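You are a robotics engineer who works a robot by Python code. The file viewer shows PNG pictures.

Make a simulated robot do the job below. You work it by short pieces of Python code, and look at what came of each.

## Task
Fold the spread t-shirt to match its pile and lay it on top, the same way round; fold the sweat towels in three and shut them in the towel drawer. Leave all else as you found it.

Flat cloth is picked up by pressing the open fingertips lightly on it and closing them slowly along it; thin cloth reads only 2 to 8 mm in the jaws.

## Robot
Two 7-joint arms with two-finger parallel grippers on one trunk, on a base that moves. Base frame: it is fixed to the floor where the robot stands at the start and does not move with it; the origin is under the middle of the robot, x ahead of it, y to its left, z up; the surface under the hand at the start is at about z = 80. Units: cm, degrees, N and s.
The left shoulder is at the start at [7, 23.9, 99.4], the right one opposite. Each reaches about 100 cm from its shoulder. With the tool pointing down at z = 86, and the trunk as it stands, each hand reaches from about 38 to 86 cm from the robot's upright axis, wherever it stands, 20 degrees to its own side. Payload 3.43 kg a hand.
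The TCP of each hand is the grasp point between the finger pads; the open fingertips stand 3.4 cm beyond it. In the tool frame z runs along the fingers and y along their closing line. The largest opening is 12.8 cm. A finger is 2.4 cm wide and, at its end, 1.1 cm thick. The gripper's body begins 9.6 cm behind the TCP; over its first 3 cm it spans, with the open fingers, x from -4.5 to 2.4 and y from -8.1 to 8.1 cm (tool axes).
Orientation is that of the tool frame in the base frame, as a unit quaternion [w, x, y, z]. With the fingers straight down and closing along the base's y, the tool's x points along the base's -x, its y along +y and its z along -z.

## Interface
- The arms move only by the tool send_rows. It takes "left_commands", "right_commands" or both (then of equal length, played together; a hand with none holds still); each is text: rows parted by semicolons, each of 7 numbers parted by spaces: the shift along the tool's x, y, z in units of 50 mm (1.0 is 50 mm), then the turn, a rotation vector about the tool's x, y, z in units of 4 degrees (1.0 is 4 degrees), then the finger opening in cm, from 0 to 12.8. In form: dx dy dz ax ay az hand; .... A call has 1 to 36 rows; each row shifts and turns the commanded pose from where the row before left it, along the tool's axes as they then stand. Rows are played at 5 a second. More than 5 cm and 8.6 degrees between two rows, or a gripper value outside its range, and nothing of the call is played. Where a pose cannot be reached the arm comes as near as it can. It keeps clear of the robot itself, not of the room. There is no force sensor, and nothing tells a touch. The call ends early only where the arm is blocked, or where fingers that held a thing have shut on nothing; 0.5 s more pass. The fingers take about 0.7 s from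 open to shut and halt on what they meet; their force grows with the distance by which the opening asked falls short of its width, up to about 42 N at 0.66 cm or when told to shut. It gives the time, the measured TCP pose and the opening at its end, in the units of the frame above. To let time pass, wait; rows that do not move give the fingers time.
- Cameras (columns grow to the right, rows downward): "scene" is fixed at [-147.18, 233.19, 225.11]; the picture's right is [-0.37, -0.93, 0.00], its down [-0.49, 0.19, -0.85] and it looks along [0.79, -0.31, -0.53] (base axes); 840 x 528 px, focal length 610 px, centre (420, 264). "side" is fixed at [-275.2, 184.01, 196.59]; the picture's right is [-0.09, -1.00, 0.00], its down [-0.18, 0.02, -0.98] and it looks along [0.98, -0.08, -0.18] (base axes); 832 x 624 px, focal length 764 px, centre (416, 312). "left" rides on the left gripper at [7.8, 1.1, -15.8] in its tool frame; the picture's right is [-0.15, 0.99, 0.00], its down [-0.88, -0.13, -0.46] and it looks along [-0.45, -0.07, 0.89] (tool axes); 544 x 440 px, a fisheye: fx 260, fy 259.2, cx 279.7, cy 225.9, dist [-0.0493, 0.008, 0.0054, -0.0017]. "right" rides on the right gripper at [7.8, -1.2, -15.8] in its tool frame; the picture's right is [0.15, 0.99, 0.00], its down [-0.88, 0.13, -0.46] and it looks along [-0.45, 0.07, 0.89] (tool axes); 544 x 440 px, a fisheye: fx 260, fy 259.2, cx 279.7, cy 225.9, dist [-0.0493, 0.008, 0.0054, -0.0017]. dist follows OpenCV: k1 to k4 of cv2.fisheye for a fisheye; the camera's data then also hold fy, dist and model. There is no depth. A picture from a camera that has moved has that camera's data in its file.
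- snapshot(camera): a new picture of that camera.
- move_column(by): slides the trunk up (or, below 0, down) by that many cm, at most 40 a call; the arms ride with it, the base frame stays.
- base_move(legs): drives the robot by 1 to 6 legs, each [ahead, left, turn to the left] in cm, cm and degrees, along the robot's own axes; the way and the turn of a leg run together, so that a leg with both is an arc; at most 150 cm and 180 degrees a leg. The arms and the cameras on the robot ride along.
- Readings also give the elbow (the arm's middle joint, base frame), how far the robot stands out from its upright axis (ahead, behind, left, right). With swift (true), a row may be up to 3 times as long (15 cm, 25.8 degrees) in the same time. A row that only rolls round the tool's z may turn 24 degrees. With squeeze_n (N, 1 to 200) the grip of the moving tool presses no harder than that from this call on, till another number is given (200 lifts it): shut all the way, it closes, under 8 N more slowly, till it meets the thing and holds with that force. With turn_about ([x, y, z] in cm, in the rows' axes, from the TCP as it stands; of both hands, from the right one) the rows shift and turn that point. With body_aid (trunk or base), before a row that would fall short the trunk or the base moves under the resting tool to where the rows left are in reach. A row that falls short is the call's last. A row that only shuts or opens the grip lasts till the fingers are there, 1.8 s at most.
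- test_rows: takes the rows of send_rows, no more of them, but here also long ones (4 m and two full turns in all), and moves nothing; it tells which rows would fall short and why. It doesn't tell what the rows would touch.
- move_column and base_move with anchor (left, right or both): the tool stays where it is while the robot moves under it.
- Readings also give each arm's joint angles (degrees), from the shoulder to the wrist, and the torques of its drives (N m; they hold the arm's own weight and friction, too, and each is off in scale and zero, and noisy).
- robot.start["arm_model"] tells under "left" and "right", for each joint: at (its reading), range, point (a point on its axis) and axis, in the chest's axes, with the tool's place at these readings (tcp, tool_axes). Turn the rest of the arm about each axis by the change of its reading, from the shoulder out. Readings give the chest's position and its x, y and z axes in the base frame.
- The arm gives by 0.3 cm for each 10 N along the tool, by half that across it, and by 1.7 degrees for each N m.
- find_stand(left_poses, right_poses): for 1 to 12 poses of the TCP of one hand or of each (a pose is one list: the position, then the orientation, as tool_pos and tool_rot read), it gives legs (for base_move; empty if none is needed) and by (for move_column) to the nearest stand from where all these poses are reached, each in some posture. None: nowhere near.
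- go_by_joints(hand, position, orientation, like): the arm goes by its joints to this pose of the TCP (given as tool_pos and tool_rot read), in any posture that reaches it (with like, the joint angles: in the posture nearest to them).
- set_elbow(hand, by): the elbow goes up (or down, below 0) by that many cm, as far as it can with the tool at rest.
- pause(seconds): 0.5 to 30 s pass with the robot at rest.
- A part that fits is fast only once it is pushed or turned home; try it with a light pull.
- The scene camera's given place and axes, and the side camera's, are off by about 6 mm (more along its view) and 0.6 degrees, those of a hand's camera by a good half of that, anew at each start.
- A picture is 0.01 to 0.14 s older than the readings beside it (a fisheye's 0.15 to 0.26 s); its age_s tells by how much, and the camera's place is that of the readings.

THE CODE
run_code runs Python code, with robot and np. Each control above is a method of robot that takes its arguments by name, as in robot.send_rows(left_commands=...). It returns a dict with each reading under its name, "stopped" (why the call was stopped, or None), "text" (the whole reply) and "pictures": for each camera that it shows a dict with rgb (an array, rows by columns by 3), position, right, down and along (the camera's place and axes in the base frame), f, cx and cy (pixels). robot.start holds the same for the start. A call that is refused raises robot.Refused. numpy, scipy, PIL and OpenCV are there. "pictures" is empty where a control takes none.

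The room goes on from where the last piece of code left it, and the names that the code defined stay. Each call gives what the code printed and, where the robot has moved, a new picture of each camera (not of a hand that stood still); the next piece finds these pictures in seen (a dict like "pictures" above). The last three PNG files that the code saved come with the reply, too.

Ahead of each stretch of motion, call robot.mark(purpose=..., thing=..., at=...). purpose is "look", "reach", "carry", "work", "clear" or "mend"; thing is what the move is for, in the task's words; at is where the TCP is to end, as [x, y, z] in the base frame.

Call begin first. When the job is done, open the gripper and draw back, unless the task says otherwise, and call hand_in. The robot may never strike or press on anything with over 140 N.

Request:
begin()

```text
The code runs in /workdir/runs/start0.
t: 0.0
left_tool_pos: [42.52, 12.03, 83.46]
left_tool_rot: [0.0, 0.0, 1.0, -0.001]
left_opening: 12.8
left_joint angles: [93.7, 34.5, -79.5, 132.3, 100.6, -97.1, 98.8]
left_joint torques: [22.96, -1.35, 7.95, -0.96, -0.1, 0.04, -0.09]
left_elbow: [44.0, 45.5, 102.4]
right_tool_pos: [52.52, -29.51, 93.04]
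right_tool_rot: [-0.001, 0.0, 1.0, 0.0]
right_opening: 12.8
right_joint angles: [116.5, 53.4, -97.2, 112.2, -70.2, 97.1, -120.9]
right_joint torques: [20.58, -4.91, 10.05, -2.66, -0.13, 0.25, 0.11]
right_elbow: [32.4, -56.4, 111.6]
trunk travel left (down, up): [-47.4, 46.6]
robot x, y, heading: [0.03, 0.31, -0.1]
stands out: [58.0, 30.0, 53.0, 64.0]
chest position: [0.38, -0.06, 99.4]
chest axes: [[1.0, 0.0, -0.0038], [0.0, 1.0, 0.0006], [0.0038, -0.0006, 1.0]]
at 0 s; pictures: scene, right, left, side
```

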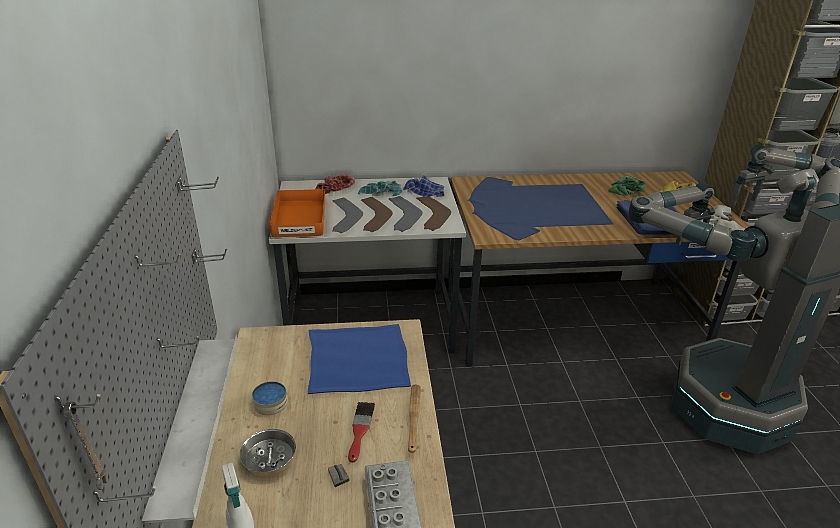

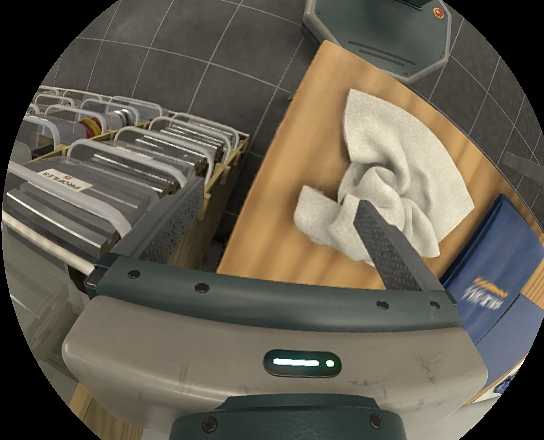

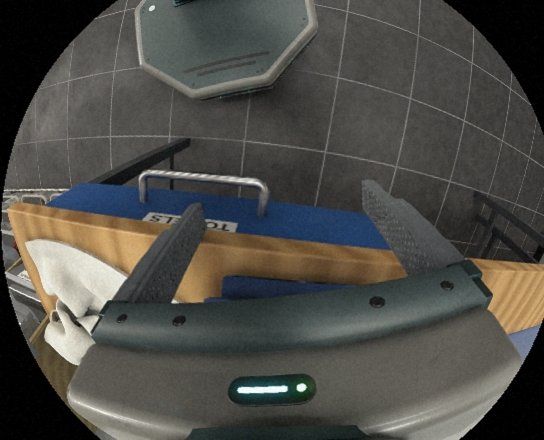

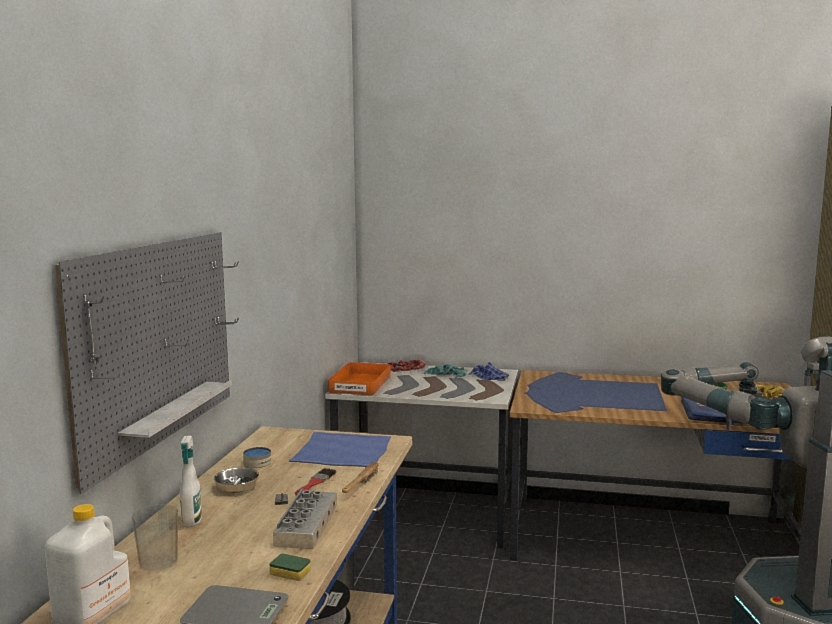

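```python
from PIL import Image
import cv2, json
print(robot.start.keys())
P=robot.start['pictures']
for k,v in P.items():
    print(k,{a:b for a,b in v.items() if a!='rgb'})
print(robot.start['arm_model'])
def crop(p,box,s,name):
    im=Image.fromarray(p['rgb'] if isinstance(p,dict) else p).crop(box)
    im=im.resize((int(im.width*s),int(im.height*s)),Image.LANCZOS); im.save(name)
crop(P['scene'],(430,140,840,330),4,'a.png')
crop(P['side'],(490,340,832,500),4,'b.png')
crop(P['scene'],(260,160,470,260),6,'c.png')
```

```text
dict_keys(['stopped', 'text', 't', 'left_tool_pos', 'left_tool_rot', 'left_opening', 'left_joint angles', 'left_joint torques', 'left_elbow', 'right_tool_pos', 'right_tool_rot', 'right_opening', 'right_joint angles', 'right_joint torques', 'right_elbow', 'trunk travel left (down, up)', 'robot x, y, heading', 'stands out', 'chest position', 'chest axes', 'pictures', 'arm_model'])
scene {'position': array([-147.18,  233.19,  225.11]), 'right': array([-0.3683, -0.9297,  0.    ]), 'down': array([-0.4913,  0.1946, -0.849 ]), 'along': array([ 0.7893, -0.3127, -0.5284]), 'f': 610.5, 'cx': 420.0, 'cy': 264.0, 'age_s': 0.033}
right {'position': array([ 44.81, -30.7 , 108.96]), 'right': array([-1.451e-01,  9.894e-01, -6.000e-04]), 'down': array([0.8819, 0.1297, 0.4531]), 'along': array([ 0.4483,  0.0653, -0.8915]), 'f': 260.0, 'cx': 279.7, 'cy': 225.9, 'fy': 259.2, 'dist': array([-0.0493,  0.008 ,  0.0054, -0.0017]), 'model': 'fisheye', 'age_s': 0.192}
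left {'position': array([34.69, 13.07, 99.37]), 'right': array([ 0.1475,  0.9891, -0.0023]), 'down': array([ 0.8813, -0.1305,  0.4542]), 'along': array([ 0.4489, -0.069 , -0.8909]), 'f': 260.0, 'cx': 279.7, 'cy': 225.9, 'fy': 259.2, 'dist': array([-0.0493,  0.008 ,  0.0054, -0.0017]), 'model': 'fisheye', 'age_s': 0.21}
side {'position': array([-275.2 ,  184.01,  196.59]), 'right': array([-0.0864, -0.9963,  0.    ]), 'down': array([-0.1824,  0.0158, -0.9831]), 'along': array([ 0.9794, -0.0849, -0.1831]), 'f': 764.0, 'cx': 416.0, 'cy': 312.0, 'age_s': 0.04}
{'left': {'at': [93.69, 34.47, -79.49, 132.27, 100.57, -97.12, 98.75], 'range': [[-66.0, 170.0], [-23.0, 147.0], [-147.0, 147.0], [2.0, 144.0], [-164.0, 164.0], [-115.0, 115.0], [-172.0, 172.0]], 'point': [[6.62, 16.39, 0.05], [6.62, 24.01, 0.05], [17.19, 31.28, 0.76], [43.63, 45.61, 3.16], [45.17, 34.64, 5.13], [41.7, 12.2, 8.0], [41.74, 12.18, 2.5]], 'axis': [[0.0, -1.0, 0.0006], [-0.0681, 0.0006, 0.9977], [-0.8225, -0.566, -0.0558], [0.1699, -0.1509, -0.9738], [0.1516, 0.9804, -0.1255], [-0.9884, 0.1518, -0.0077], [-0.0074, 0.0026, 1.0]], 'slides': [False, False, False, False, False, False, False], 'tcp': [41.88, 12.13, -15.6], 'tool_axes': [[-1.0, -0.0004, -0.0074], [-0.0004, 1.0, -0.0026], [0.0074, -0.0026, -1.0]]}, 'right': {'at': [116.49, 53.38, -97.24, 112.23, -70.23, 97.06, -120.94], 'range': [[-66.0, 170.0], [-23.0, 147.0], [-147.0, 147.0], [2.0, 144.0], [-164.0, 164.0], [-115.0, 115.0], [-172.0, 172.0]], 'point': [[6.62, -16.27, 0.07], [6.62, -23.88, 0.08], [13.47, -34.19, 3.53], [31.95, -56.33, 12.39], [40.0, -48.85, 14.85], [51.65, -29.36, 17.71], [51.69, -29.37, 12.21]], 'axis': [[0.0, -1.0, 0.0006], [0.4495, -0.0006, -0.8933], [0.5328, -0.8024, 0.2687], [-0.3556, 0.0757, 0.9316], [0.5093, 0.8515, 0.1252],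 [-0.8578, 0.5139, -0.0061], [0.0064, -0.0012, -1.0]], 'slides': [False, False, False, False, False, False, False], 'tcp': [51.81, -29.39, -5.89], 'tool_axes': [[-1.0, -0.0003, -0.0064], [-0.0003, 1.0, -0.0012], [0.0064, -0.0012, -1.0]]}}
at 0 s; pictures: a.png, b.png, c.png
```

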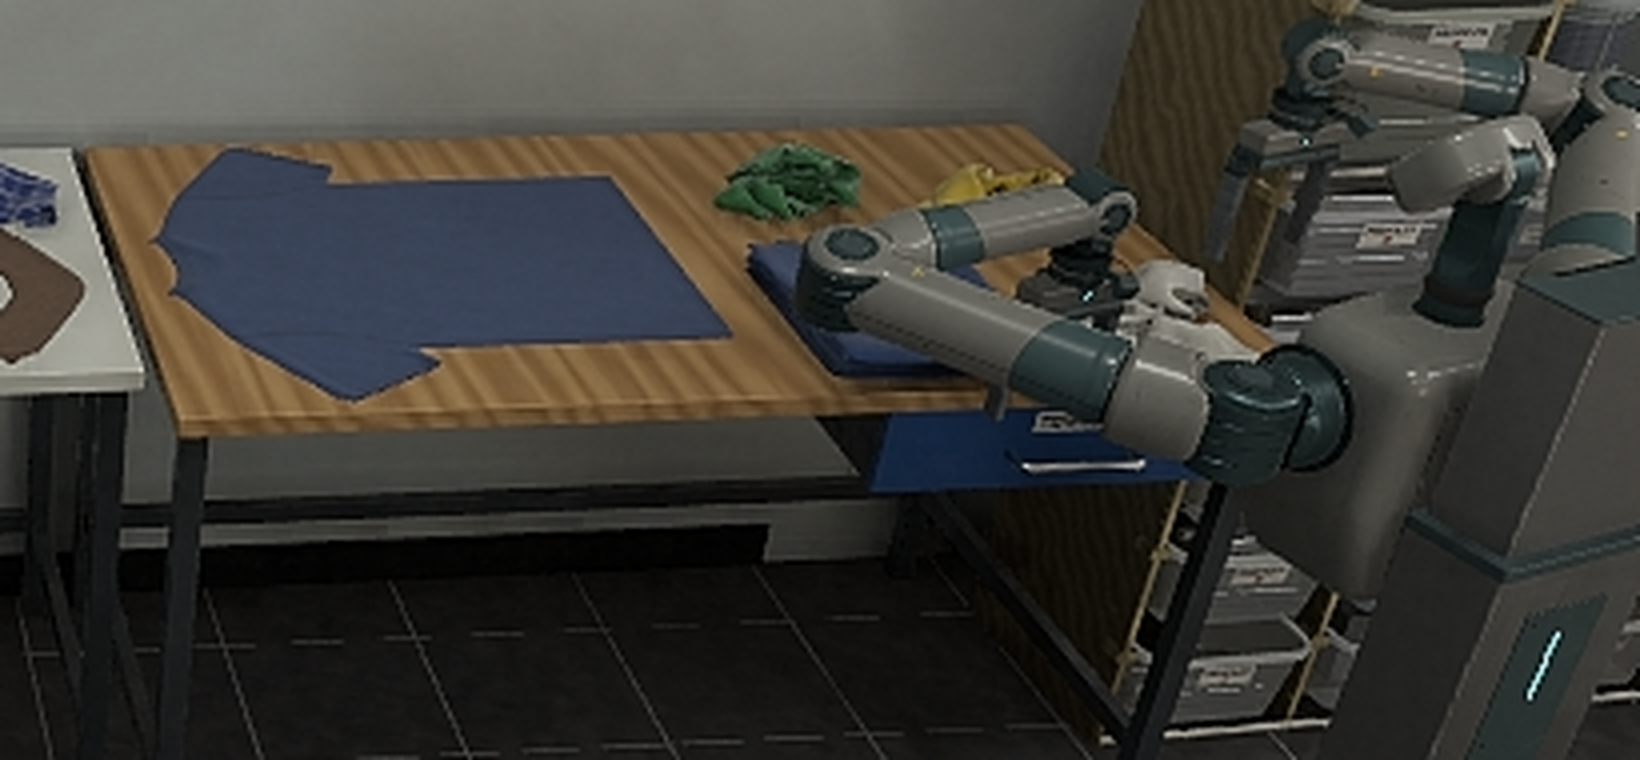

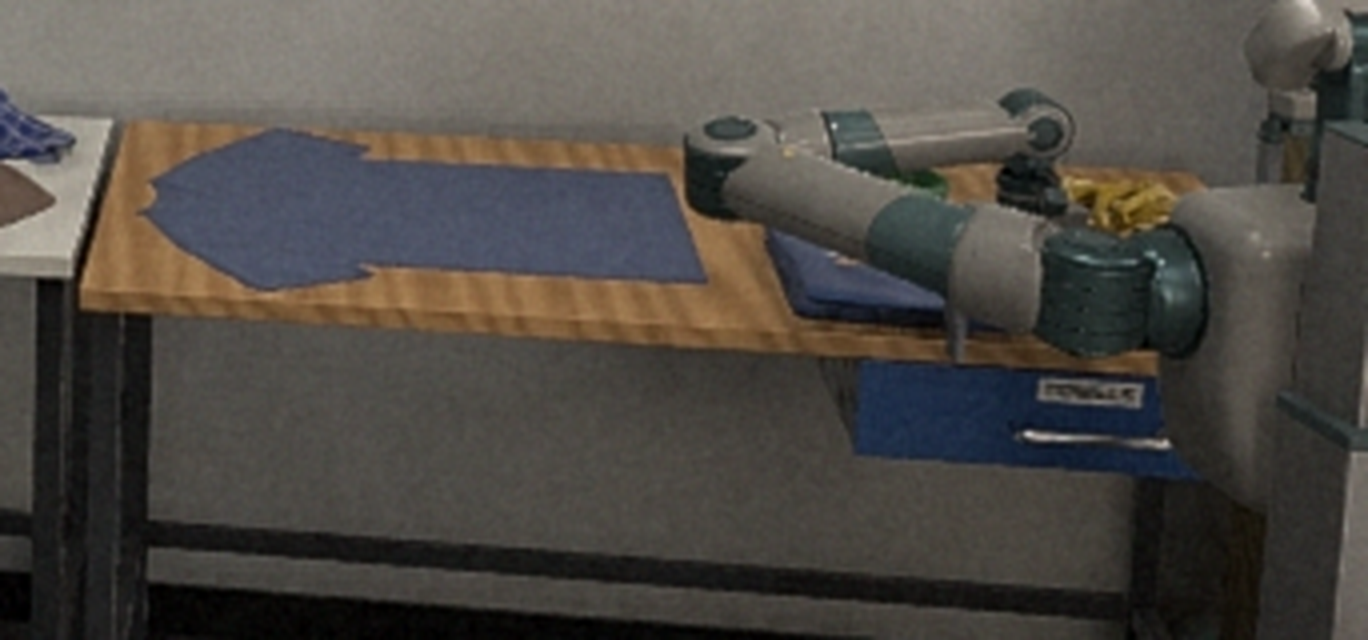

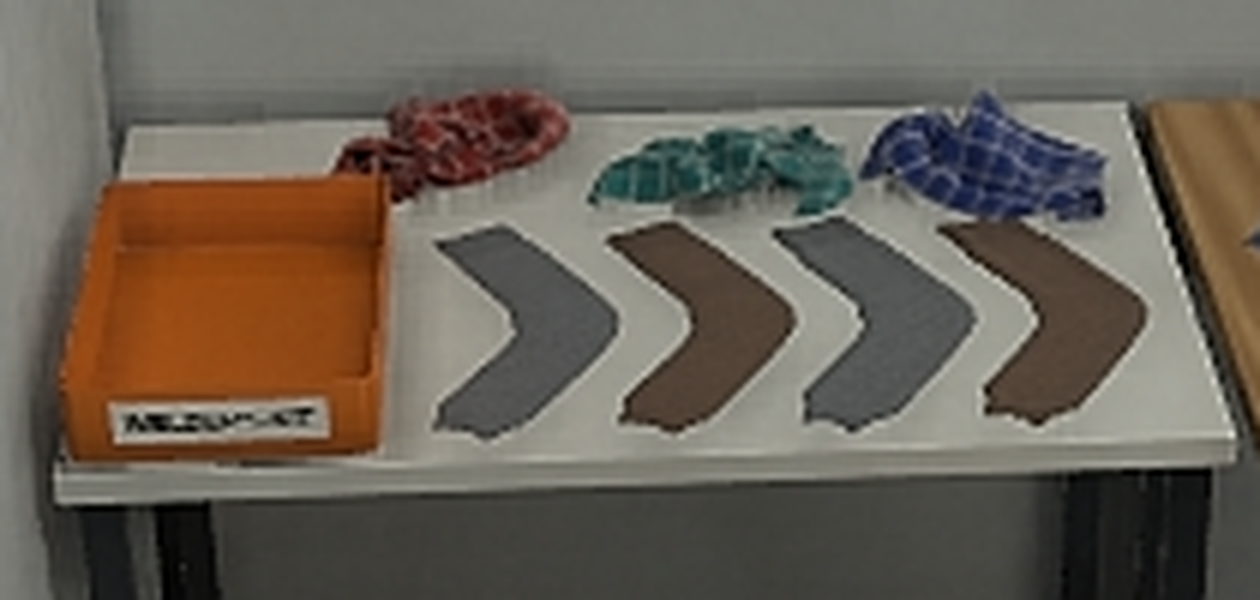

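```python
def ray(p,u,v):
    if p.get('model')=='fisheye':
        K=np.array([[p['f'],0,p['cx']],[0,p['fy'],p['cy']],[0,0,1.]])
        xd=(u-p['cx'])/p['f']; yd=(v-p['cy'])/p['fy']
        td=np.hypot(xd,yd); t=td; k=p['dist']
        for i in range(20):
            f=t*(1+k[0]*t**2+k[1]*t**4+k[2]*t**6+k[3]*t**8)-td
            df=1+3*k[0]*t**2+5*k[1]*t**4+7*k[2]*t**6+9*k[3]*t**8
            t-=f/df
        s=np.sin(t)/max(td,1e-9)
        d=xd*s*np.array(p['right'])+yd*s*np.array(p['down'])+np.cos(t)*np.array(p['along'])
    else:
        d=(u-p['cx'])/p['f']*np.array(p['right'])+(v-p['cy'])/p['f']*np.array(p['down'])+np.array(p['along'])
    return d/np.linalg.norm(d)
def bp(p,u,v,z):
    d=ray(p,u,v); o=np.array(p['position']); return o+d*(z-o[2])/d[2]
def proj(p,X):
    X=np.asarray(X,float); d=X-np.array(p['position'])
    x=d@np.array(p['right']); y=d@np.array(p['down']); z=d@np.array(p['along'])
    if p.get('model')=='fisheye':
        r=np.hypot(x,y); t=np.arctan2(r,z); k=p['dist']
        td=t*(1+k[0]*t**2+k[1]*t**4+k[2]*t**6+k[3]*t**8)
        td=np.where(t>1.5,10,td)
        return np.stack([p['cx']+p['f']*td*x/np.maximum(r,1e-9),p['cy']+p['fy']*td*y/np.maximum(r,1e-9)],-1)
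    return np.stack([p['cx']+p['f']*x/z,p['cy']+p['f']*y/z],-1)
def tri(obs):
    A=np.zeros((3,3));b=np.zeros(3)
    for p,u,v in obs:
        d=ray(p,u,v);M=np.eye(3)-np.outer(d,d);A+=M;b+=M@np.array(p['position'])
    X=np.linalg.solve(A,b)
    return X,[np.linalg.norm(np.cross(X-np.array(p['position']),ray(p,u,v))) for p,u,v in obs]
sc=P['scene'];sd=P['side']
def S(x,y): return (430+x/4,140+y/4)
def D(x,y): return (490+x/4,340+y/4)
for n,a,b in [('FL',(182,420),(82,292)),('BL',(85,150),(125,122)),('BR',(1022,124),(1200,175)),('hemN',(733,337),(707,282)),('hemF',(610,177),(668,175)),('slN',(354,401),(260,291)),('slF',(232,149),(278,128)),('dr',(872,491),(855,454))]:
    print(n,tri([(sc,*S(*a)),(sd,*D(*b))]),bp(sc,*S(*a),80),bp(sd,*D(*b),80))
print(bp(P['right'],325,40,80),bp(P['left'],10,208,80), tri([(P['right'],325,40),(P['left'],10,208)]))
print(bp(P['left'],540,265,80),bp(P['right'],218,272,80))
crop(P['left'],(0,120,544,320),3,'a.png')
crop(P['right'],(250,40,544,420),3,'b.png')
```

```text
FL (array([ 90.23374785, 106.69945345,  73.055366  ]), [np.float64(3.3996030747199892), np.float64(3.3996030747199693)]) [ 75.72952958 116.61270503  80.        ] [ 76.58313664 107.27587922  80.        ]
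BL (array([173.47509674,  82.61184598,  72.18944266]), [np.float64(3.8109087536941497), np.float64(3.8109087536941373)]) [151.51790834  95.27891198  80.        ] [155.07174646  84.31191312  80.        ]
BR (array([132.64294562, -66.46434644,  70.44254883]), [np.float64(4.859223098429249), np.float64(4.859223098429249)]) [108.79967641 -38.3123138   80.        ] [114.23195623 -57.75499072  80.        ]
hemN (array([83.16120313, 28.1472694 , 73.66708608]), [np.float64(4.061944349018282), np.float64(4.061944349018218)]) [68.95883292 43.13496796 80.        ] [73.81110825 29.78900899 80.        ]
hemF (array([134.88862875,  12.05387798,  72.50005755]), [np.float64(4.113000253289505), np.float64(4.113000253289503)]) [115.39307253  29.65664688  80.        ] [120.59885064  15.66326039  80.        ]
slN (array([85.09414553, 85.07957568, 74.1063027 ]), [np.float64(3.4596792396554226), np.float64(3.4596792396554217)]) [72.22282046 95.43274919 80.        ] [75.09114867 85.56134359 80.        ]
slF (array([165.07735904,  61.06756623,  72.64700684]), [np.float64(4.1588051532343995), np.float64(4.1588051532343515)]) [143.95437899  75.21673003  80.        ] [149.78345452  62.72399565  80.        ]
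dr (array([64.5707748 , 16.43219508, 57.48327509]), [np.float64(4.111582694542914), np.float64(4.111582694542893)]) [32.6733386  51.25662862 80.        ] [16.31585917 38.03559309 80.        ]
[ 36.09637571 -27.0042746   80.        ] [ 35.91692432 -26.33023947  80.        ] (array([ 35.96667876, -26.96690973,  79.67621527]), [np.float64(0.03131678929943797), np.float64(0.031316789299445986)])
[58.10170005 53.54661381 80.        ] [ 67.97625996 -36.21499763  80.        ]
at 0 s; pictures: a.png, b.png
```

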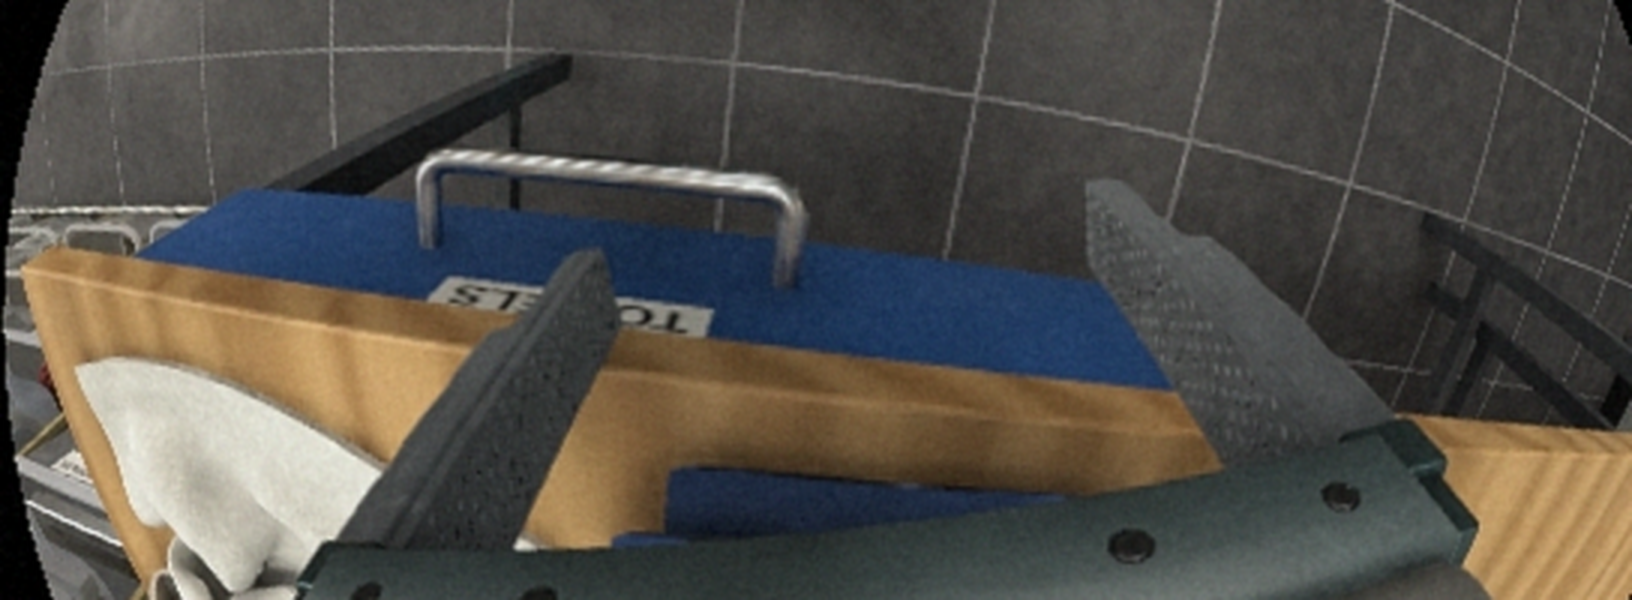

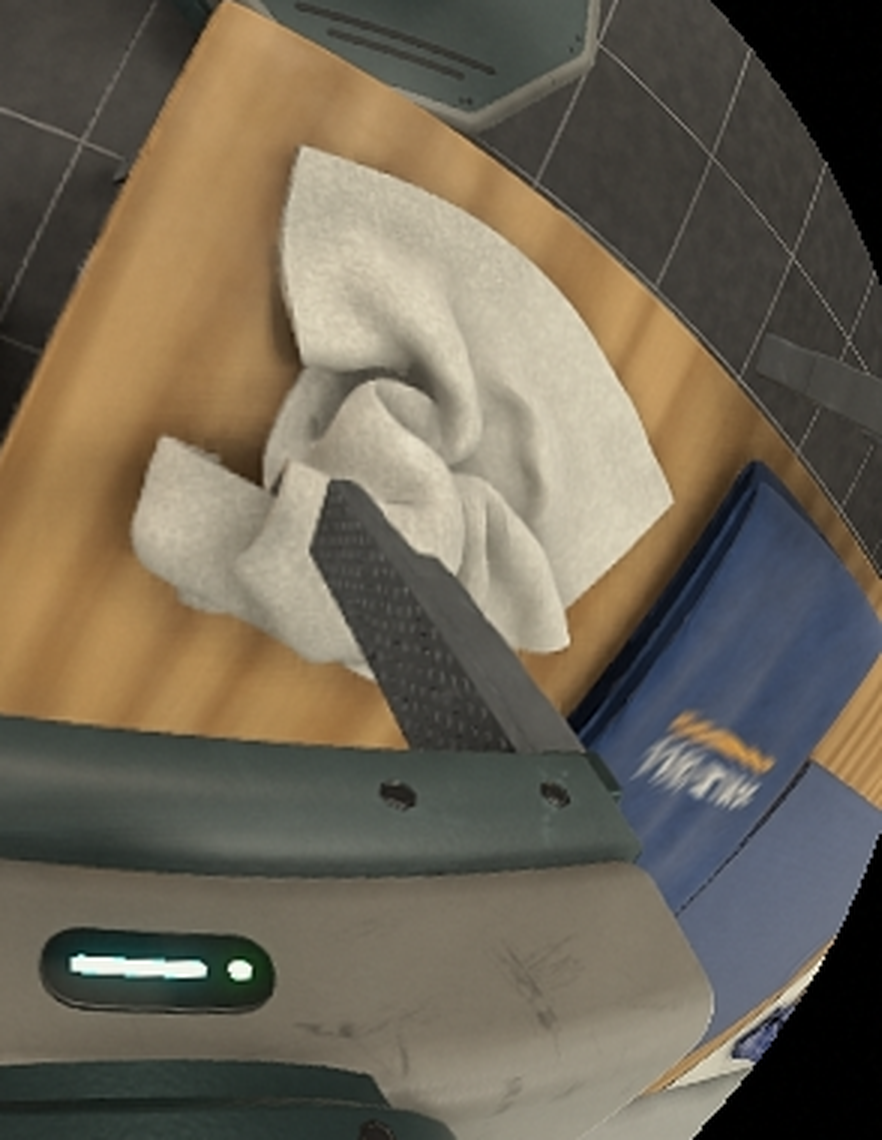

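```python
import datetime
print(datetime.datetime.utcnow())
print(robot.start['text'])
print([m for m in dir(robot) if not m.startswith('_')])
def avg(cam,n=8):
    ps=[robot.snapshot(camera=cam) for i in range(n)]
    ps=[p['pictures'][cam] for p in ps]
    q=dict(ps[-1]); q['rgb']=np.mean([p['rgb'].astype(float) for p in ps],0).round().astype(np.uint8); return q
r=robot.snapshot(camera='scene'); print(r['text'],r.keys())
sc0=avg('scene',4); sd0=avg('side',4)
crop(sc0,(590,150,790,290),8,'a.png')
crop(sd0,(660,350,832,470),8,'b.png')
crop(sc0,(220,300,460,528),4,'c.png')
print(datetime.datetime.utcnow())
```

```text
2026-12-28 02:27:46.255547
t: 0.0
left_tool_pos: [42.52, 12.03, 83.46]
left_tool_rot: [0.0, 0.0, 1.0, -0.001]
left_opening: 12.8
left_joint angles: [93.7, 34.5, -79.5, 132.3, 100.6, -97.1, 98.8]
left_joint torques: [22.96, -1.35, 7.95, -0.96, -0.1, 0.04, -0.09]
left_elbow: [44.0, 45.5, 102.4]
right_tool_pos: [52.52, -29.51, 93.04]
right_tool_rot: [-0.001, 0.0, 1.0, 0.0]
right_opening: 12.8
right_joint angles: [116.5, 53.4, -97.2, 112.2, -70.2, 97.1, -120.9]
right_joint torques: [20.58, -4.91, 10.05, -2.66, -0.13, 0.25, 0.11]
right_elbow: [32.4, -56.4, 111.6]
trunk travel left (down, up): [-47.4, 46.6]
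robot x, y, heading: [0.03, 0.31, -0.1]
stands out: [58.0, 30.0, 53.0, 64.0]
chest position: [0.38, -0.06, 99.4]
chest axes: [[1.0, 0.0, -0.0038], [0.0, 1.0, 0.0006], [0.0038, -0.0006, 1.0]]
['Refused', 'start']
taken dict_keys(['stopped', 'text', 'taken', 'pictures'])
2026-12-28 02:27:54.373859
at 0 s; pictures: a.png, b.png, c.png
```

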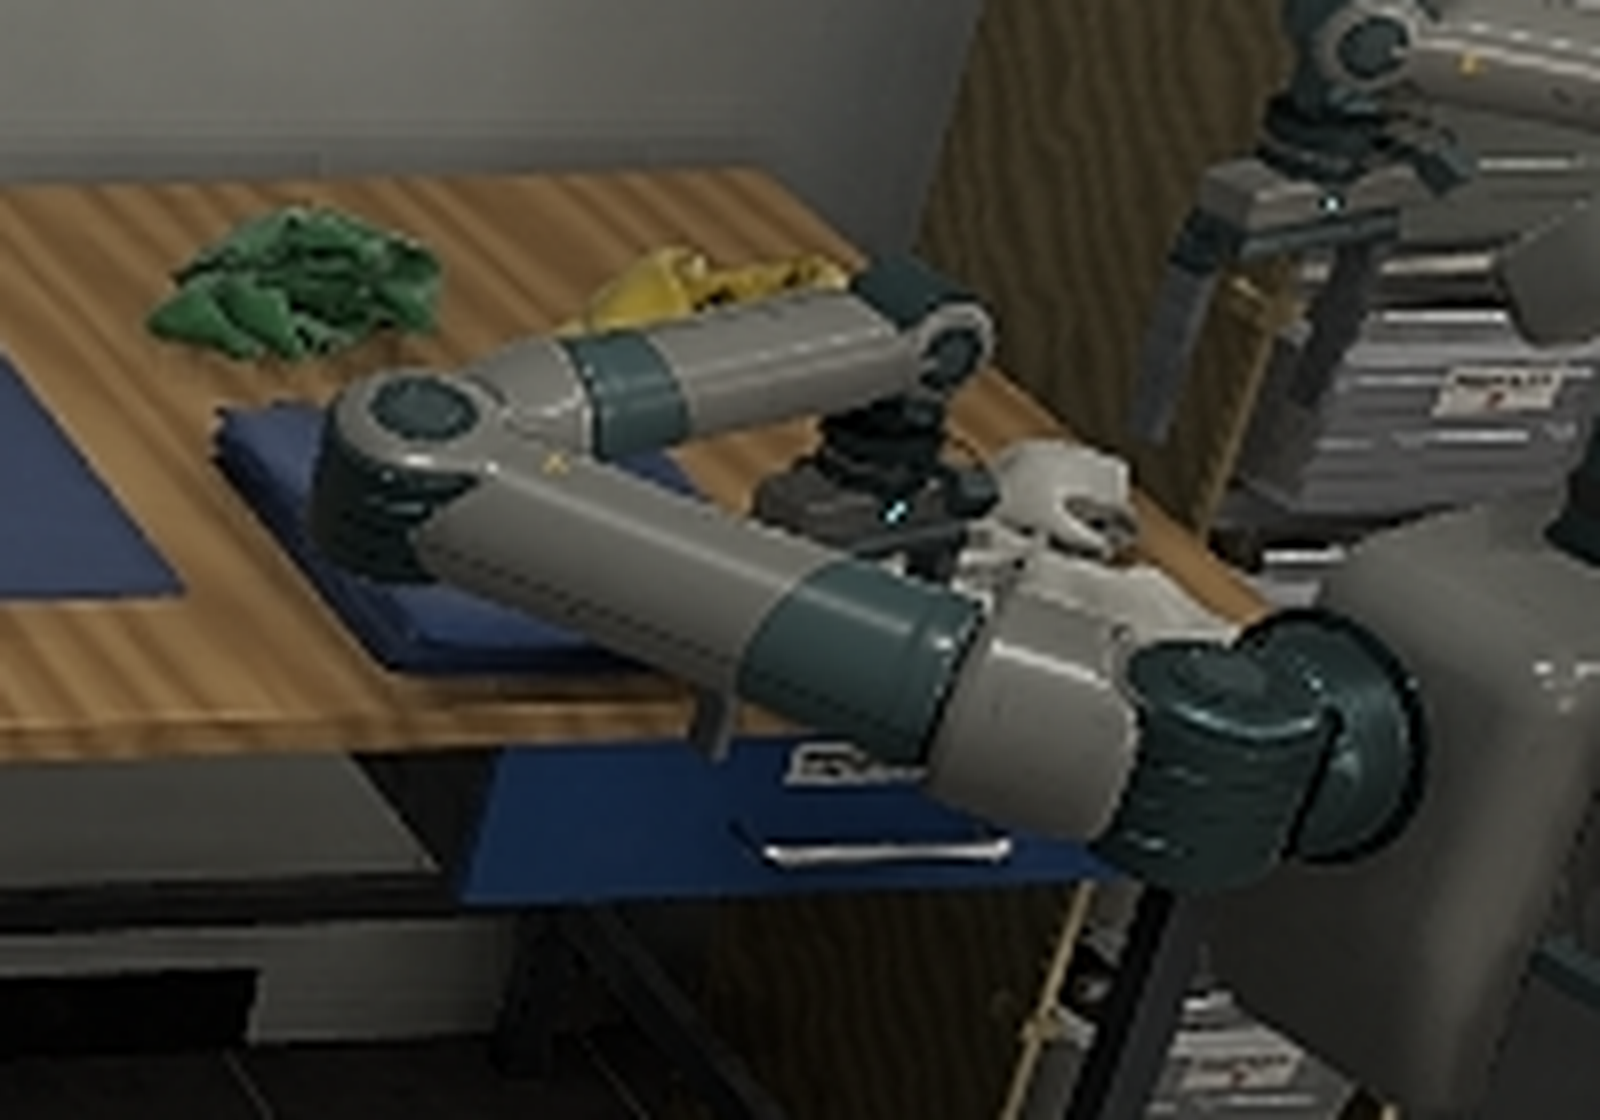

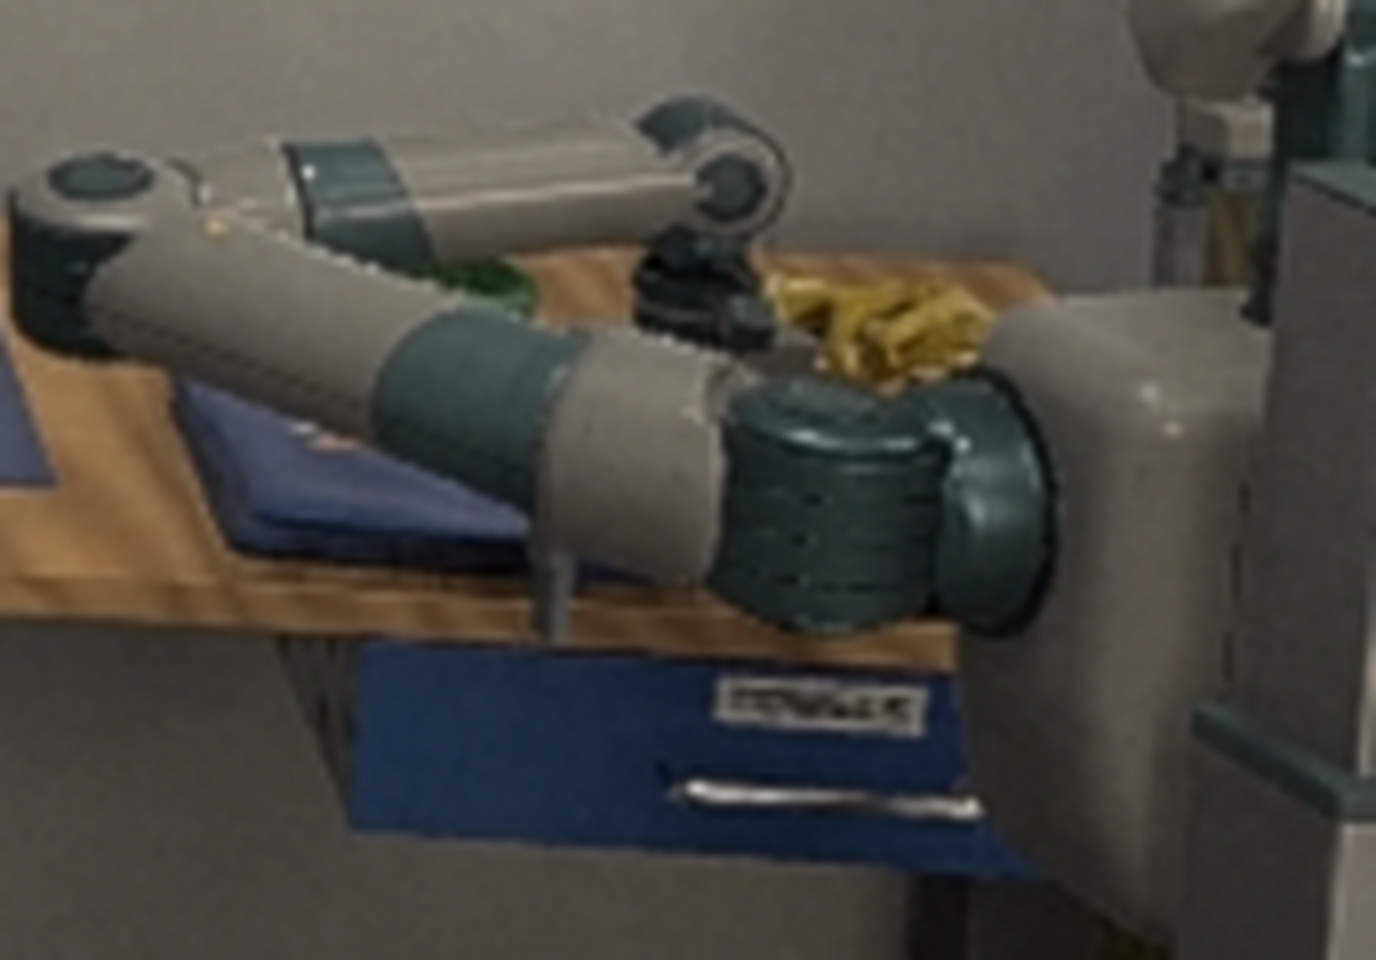

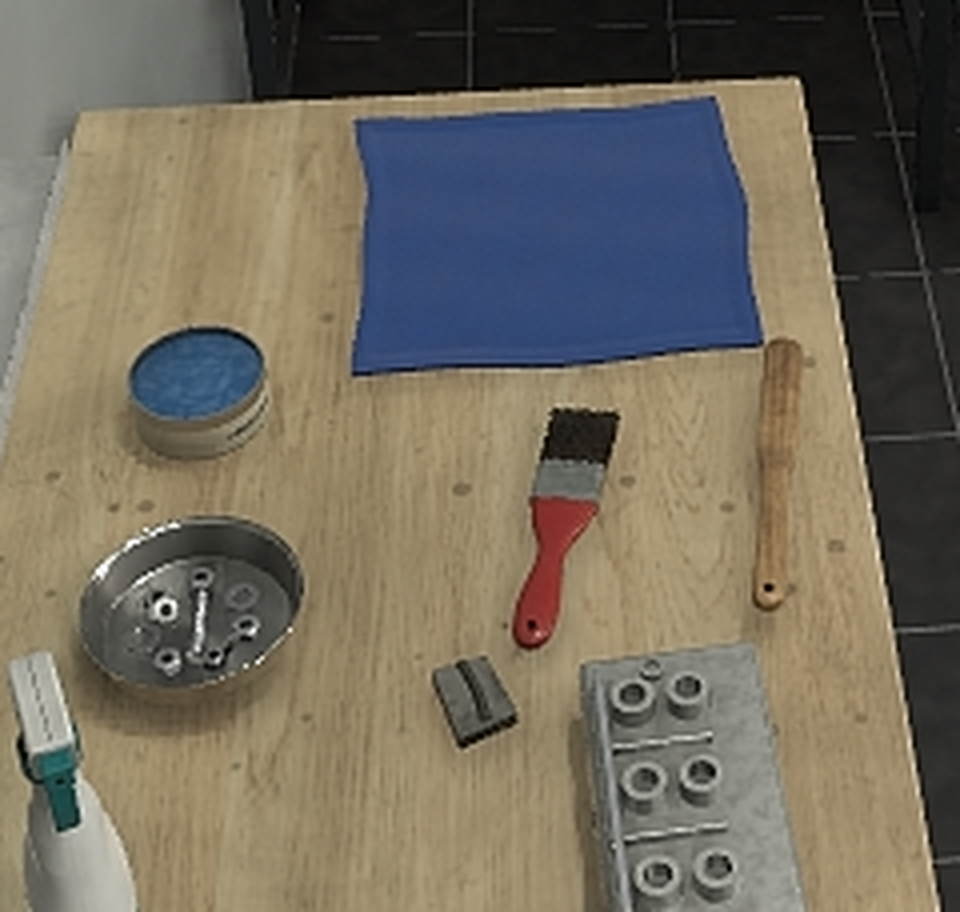

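```python
from scipy.spatial.transform import Rotation as Rot, Slerp
from scipy.interpolate import CubicSpline, PchipInterpolator
R0=np.diag([-1.,1,-1])
def Rz(a): return Rot.from_euler('z',a,degrees=True).as_matrix()
def Ry(a): return Rot.from_euler('y',a,degrees=True).as_matrix()
def Rx(a): return Rot.from_euler('x',a,degrees=True).as_matrix()
def q2R(q): return Rot.from_quat([q[1],q[2],q[3],q[0]]).as_matrix()
def R2q(R):
    q=Rot.from_matrix(R).as_quat(); return [q[3],q[0],q[1],q[2]]
TO=np.array([36.0,-27.0,0]); TA=-15.4
def T2B(p): return np.asarray(p,float)@Rz(TA).T+TO
def B2T(p): return (np.asarray(p,float)-TO)@Rz(TA)
def RT(yaw=0,pitch=0,roll=0): return Rz(TA+yaw)@Ry(-pitch)@Rx(roll)@R0
last=robot.start
def cur(h): return np.array(last[h+'_tool_pos'],float),q2R(last[h+'_tool_rot'])
grip={'left':12.8,'right':12.8}
def mkrows(p,R,poses):
    out=[]
    for (p1,R1,g) in poses:
        d=R.T@(p1-p)/5; a=np.degrees(Rot.from_matrix(R.T@R1).as_rotvec())/4
        out.append(' '.join('%.5f'%x for x in list(d)+list(a))+' %.2f'%g); p,R=p1,R1
    return '; '.join(out)
def show(r=None):
    r=r or last
    for h in('left','right'):
        R=Rz(-TA)@q2R(r[h+'_tool_rot'])@R0.T
        e=Rot.from_matrix(R).as_euler('ZYX',degrees=True)
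        print(h,'T',B2T(r[h+'_tool_pos']).round(2),'ypr',np.round([e[0],-e[1],e[2]],1),'open',r[h+'_opening'],'q',r[h+'_joint angles'],'elbT',B2T(r[h+'_elbow']).round(0))
    b=r['robot x, y, heading']
    print('t',r['t'],'stopped',r['stopped'],'baseT',B2T([b[0],b[1],0])[:2].round(1),round(b[2]-TA,1),'chest z',r['chest position'][2])
def lin(p,R,g0,p1,R1,g1,n,ease=True):
    sl=Slerp([0,1],Rot.from_matrix([R,R1])); out=[]
    for i in range(1,n+1):
        s=i/n
        if ease: s=0.5*s+0.5*(3*s*s-2*s**3)
        out.append((p+(p1-p)*s,sl(s).as_matrix(),g0+(g1-g0)*s))
    return out
pl,Rl=cur('left'); pr,Rr=cur('right')
L=lin(pl,Rl,12.8,pl+[0,0,12],Rl,12.8,3,False)
L+=lin(L[-1][0],Rl,12.8,np.array([62,20,112.]),Rz(0)@Ry(-10)@R0,12.8,8)
Rr_=lin(pr,Rr,12.8,np.array([68,-24,112.]),Rz(0)@Ry(-10)@R0,12.8,11)
print(robot.test_rows(left_commands=mkrows(pl,Rl,L),right_commands=mkrows(pr,Rr,Rr_))['text'])
for h in('left','right'): print(B2T(cur(h)[0]))
print(B2T([0,0,0]))
```

```text
every row is in reach
[-4.07875323 39.36006951 83.46      ]
[16.59340193  1.9671076  93.04      ]
[-41.87744972  16.47055568   0.        ]
at 0 s; pictures: scene, side
```

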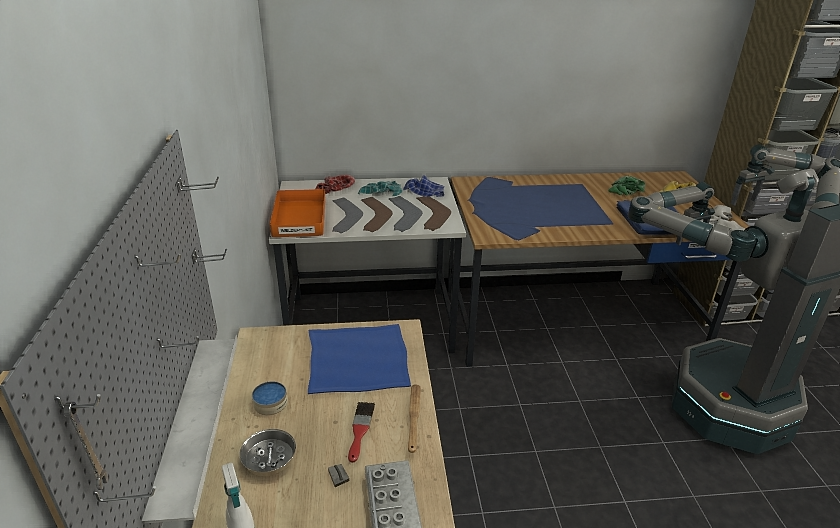

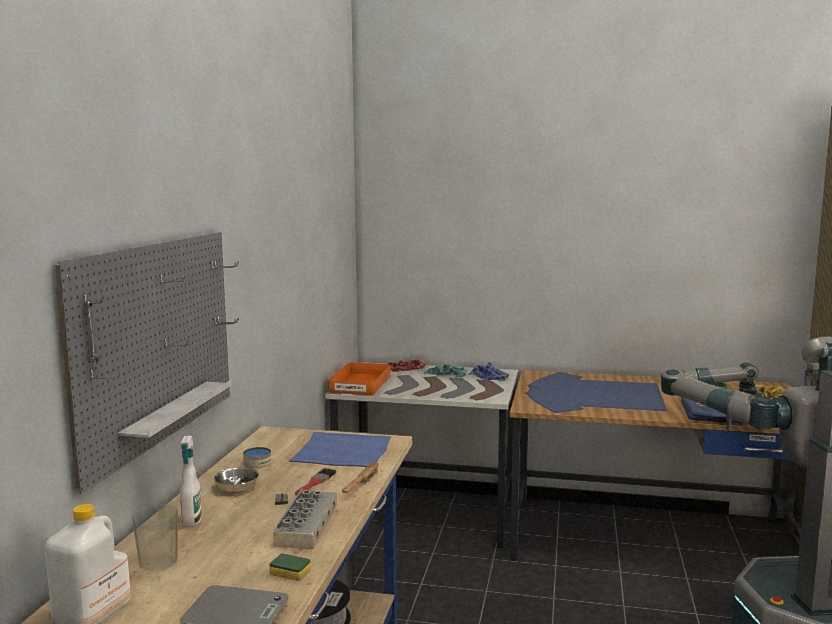

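```python
pr_=P['right']
for uv,z in [((248,135),0),((248,135),5),((40,88),0),((40,88),5)]:
    print(uv,z,B2T(bp(pr_,*uv,z)).round(1))
print('scene shelf foot',B2T(bp(sc,706,326,0)).round(1),B2T(bp(sc,760,322,0)).round(1))
print(B2T(last['right_elbow']))
crop(P['right'],(0,60,300,400),3,'a.png')
crop(sc0,(660,0,840,340),4,'b.png')
```

```text
(248, 135) 0 [26.4 -8.3  0. ]
(248, 135) 5 [25.6 -8.   5. ]
(40, 88) 0 [  33.4 -145.4    0. ]
(40, 88) 5 [  32.3 -138.8    5. ]
scene shelf foot [25.3  0.1  0. ] [ 25.5 -34.4   0. ]
[  4.3366064  -29.30040691 111.6       ]
at 0 s; pictures: a.png, b.png
```

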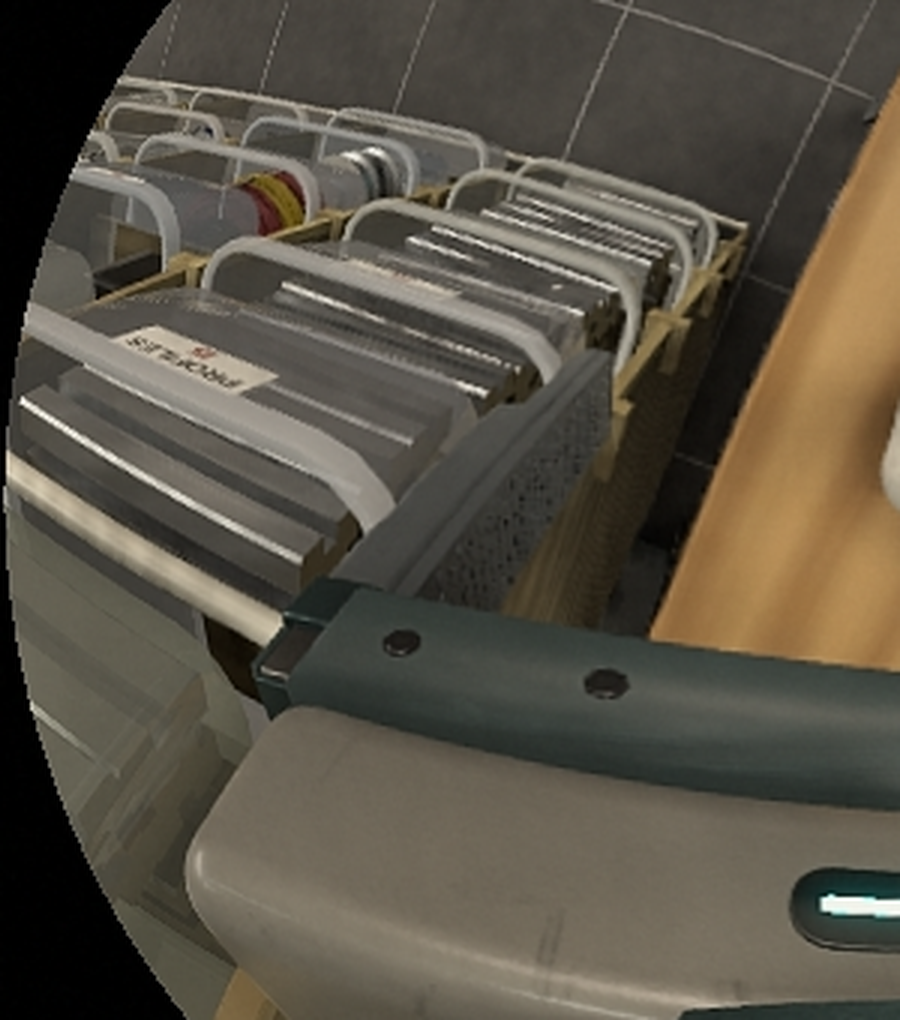

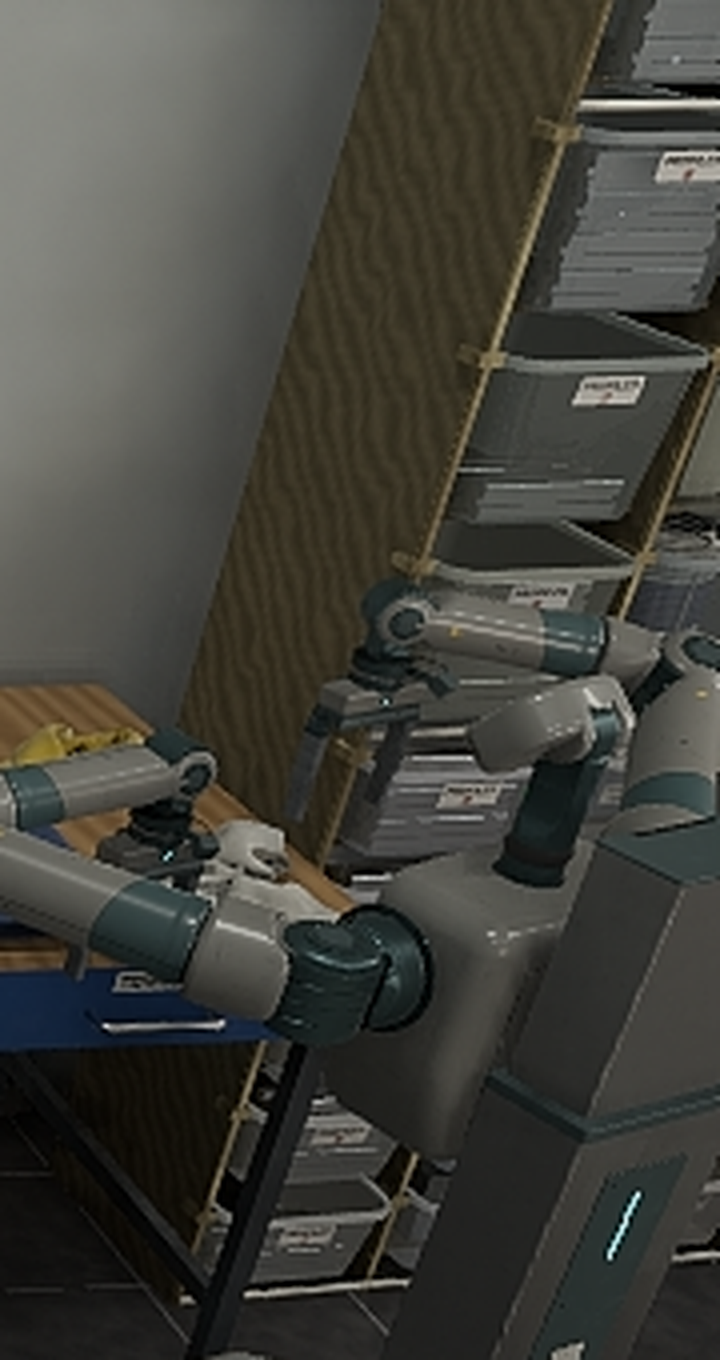

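```python
robot.mark(purpose='look',thing='t-shirt pile',at=T2B([16,50,114]).tolist())
last=robot.move_column(by=12); show()
pl,Rl=cur('left'); pr,Rr=cur('right')
L=lin(pl,Rl,12.8,T2B([16,52,114]),RT(0,10),12.8,9)
Rr_=lin(pr,Rr,12.8,T2B([24,18,114]),RT(0,10),12.8,9)
t=robot.test_rows(left_commands=mkrows(pl,Rl,L),right_commands=mkrows(pr,Rr,Rr_))['text'];print(t)
if t.startswith('every'):
    last=robot.send_rows(left_commands=mkrows(pl,Rl,L),right_commands=mkrows(pr,Rr,Rr_)); show(); print(last['text'])
```

```text
left T [-4.11 39.34 95.32] ypr [15.4 -0.1  0. ] open 12.8 q [93.4, 34.4, -79.5, 132.4, 100.4, -97.1, 98.9] elbT [-12.  72. 114.]
right T [ 16.64   1.97 104.89] ypr [15.4 -0.2  0. ] open 12.8 q [116.4, 53.4, -97.4, 112.3, -70.3, 96.9, -121.0] elbT [  4. -29. 124.]
t 2.1 stopped None baseT [-41.9  16.8] 15.3 chest z 111.45
every row is in reach
left T [ 15.89  52.1  114.26] ypr [ 0.1 10.2 -0. ] open 12.8 q [110.0, 33.8, -79.9, 88.3, 99.6, -103.6, 41.6] elbT [-13.  71. 125.]
right T [ 23.81  18.04 114.29] ypr [ 0.3 10.3 -0.1] open 12.8 q [120.8, 29.6, -96.2, 90.0, -73.5, 96.5, -105.2] elbT [  8. -14. 131.]
t 5.5 stopped None baseT [-41.9  16.8] 15.3 chest z 111.39
t: 5.5
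left_tool_pos: [65.16, 19.01, 114.26]
left_tool_rot: [0.088, 0.133, 0.987, -0.012]
left_opening: 12.8
left_joint angles: [110.0, 33.8, -79.9, 88.3, 99.6, -103.6, 41.6]
left_joint torques: [27.28, -3.52, 8.71, -1.92, -0.2, 0.09, -0.07]
left_elbow: [41.9, 45.1, 124.7]
right_tool_pos: [63.75, -15.93, 114.29]
right_tool_rot: [0.089, 0.131, 0.987, -0.013]
right_opening: 12.8
right_joint angles: [120.8, 29.6, -96.2, 90.0, -73.5, 96.5, -105.2]
right_joint torques: [25.46, -1.02, 10.22, -3.64, -0.34, 0.17, 0.14]
right_elbow: [40.6, -42.3, 131.0]
left joints allow a turn about the tool's z of: [210.0, -130.0]
right joints allow a turn about the tool's z of: [300.0, -70.0]
trunk travel left (down, up): [-59.4, 34.6]
robot x, y, heading: [0.03, 0.31, -0.1]
stands out: [69.0, 30.0, 53.0, 50.0]
chest position: [0.5, 0.02, 111.39]
chest axes: [[1.0, 0.0, -0.0045], [0.0, 1.0, -0.0002], [0.0045, 0.0002, 1.0]]
at 6 s; pictures: scene, right, left, side
```

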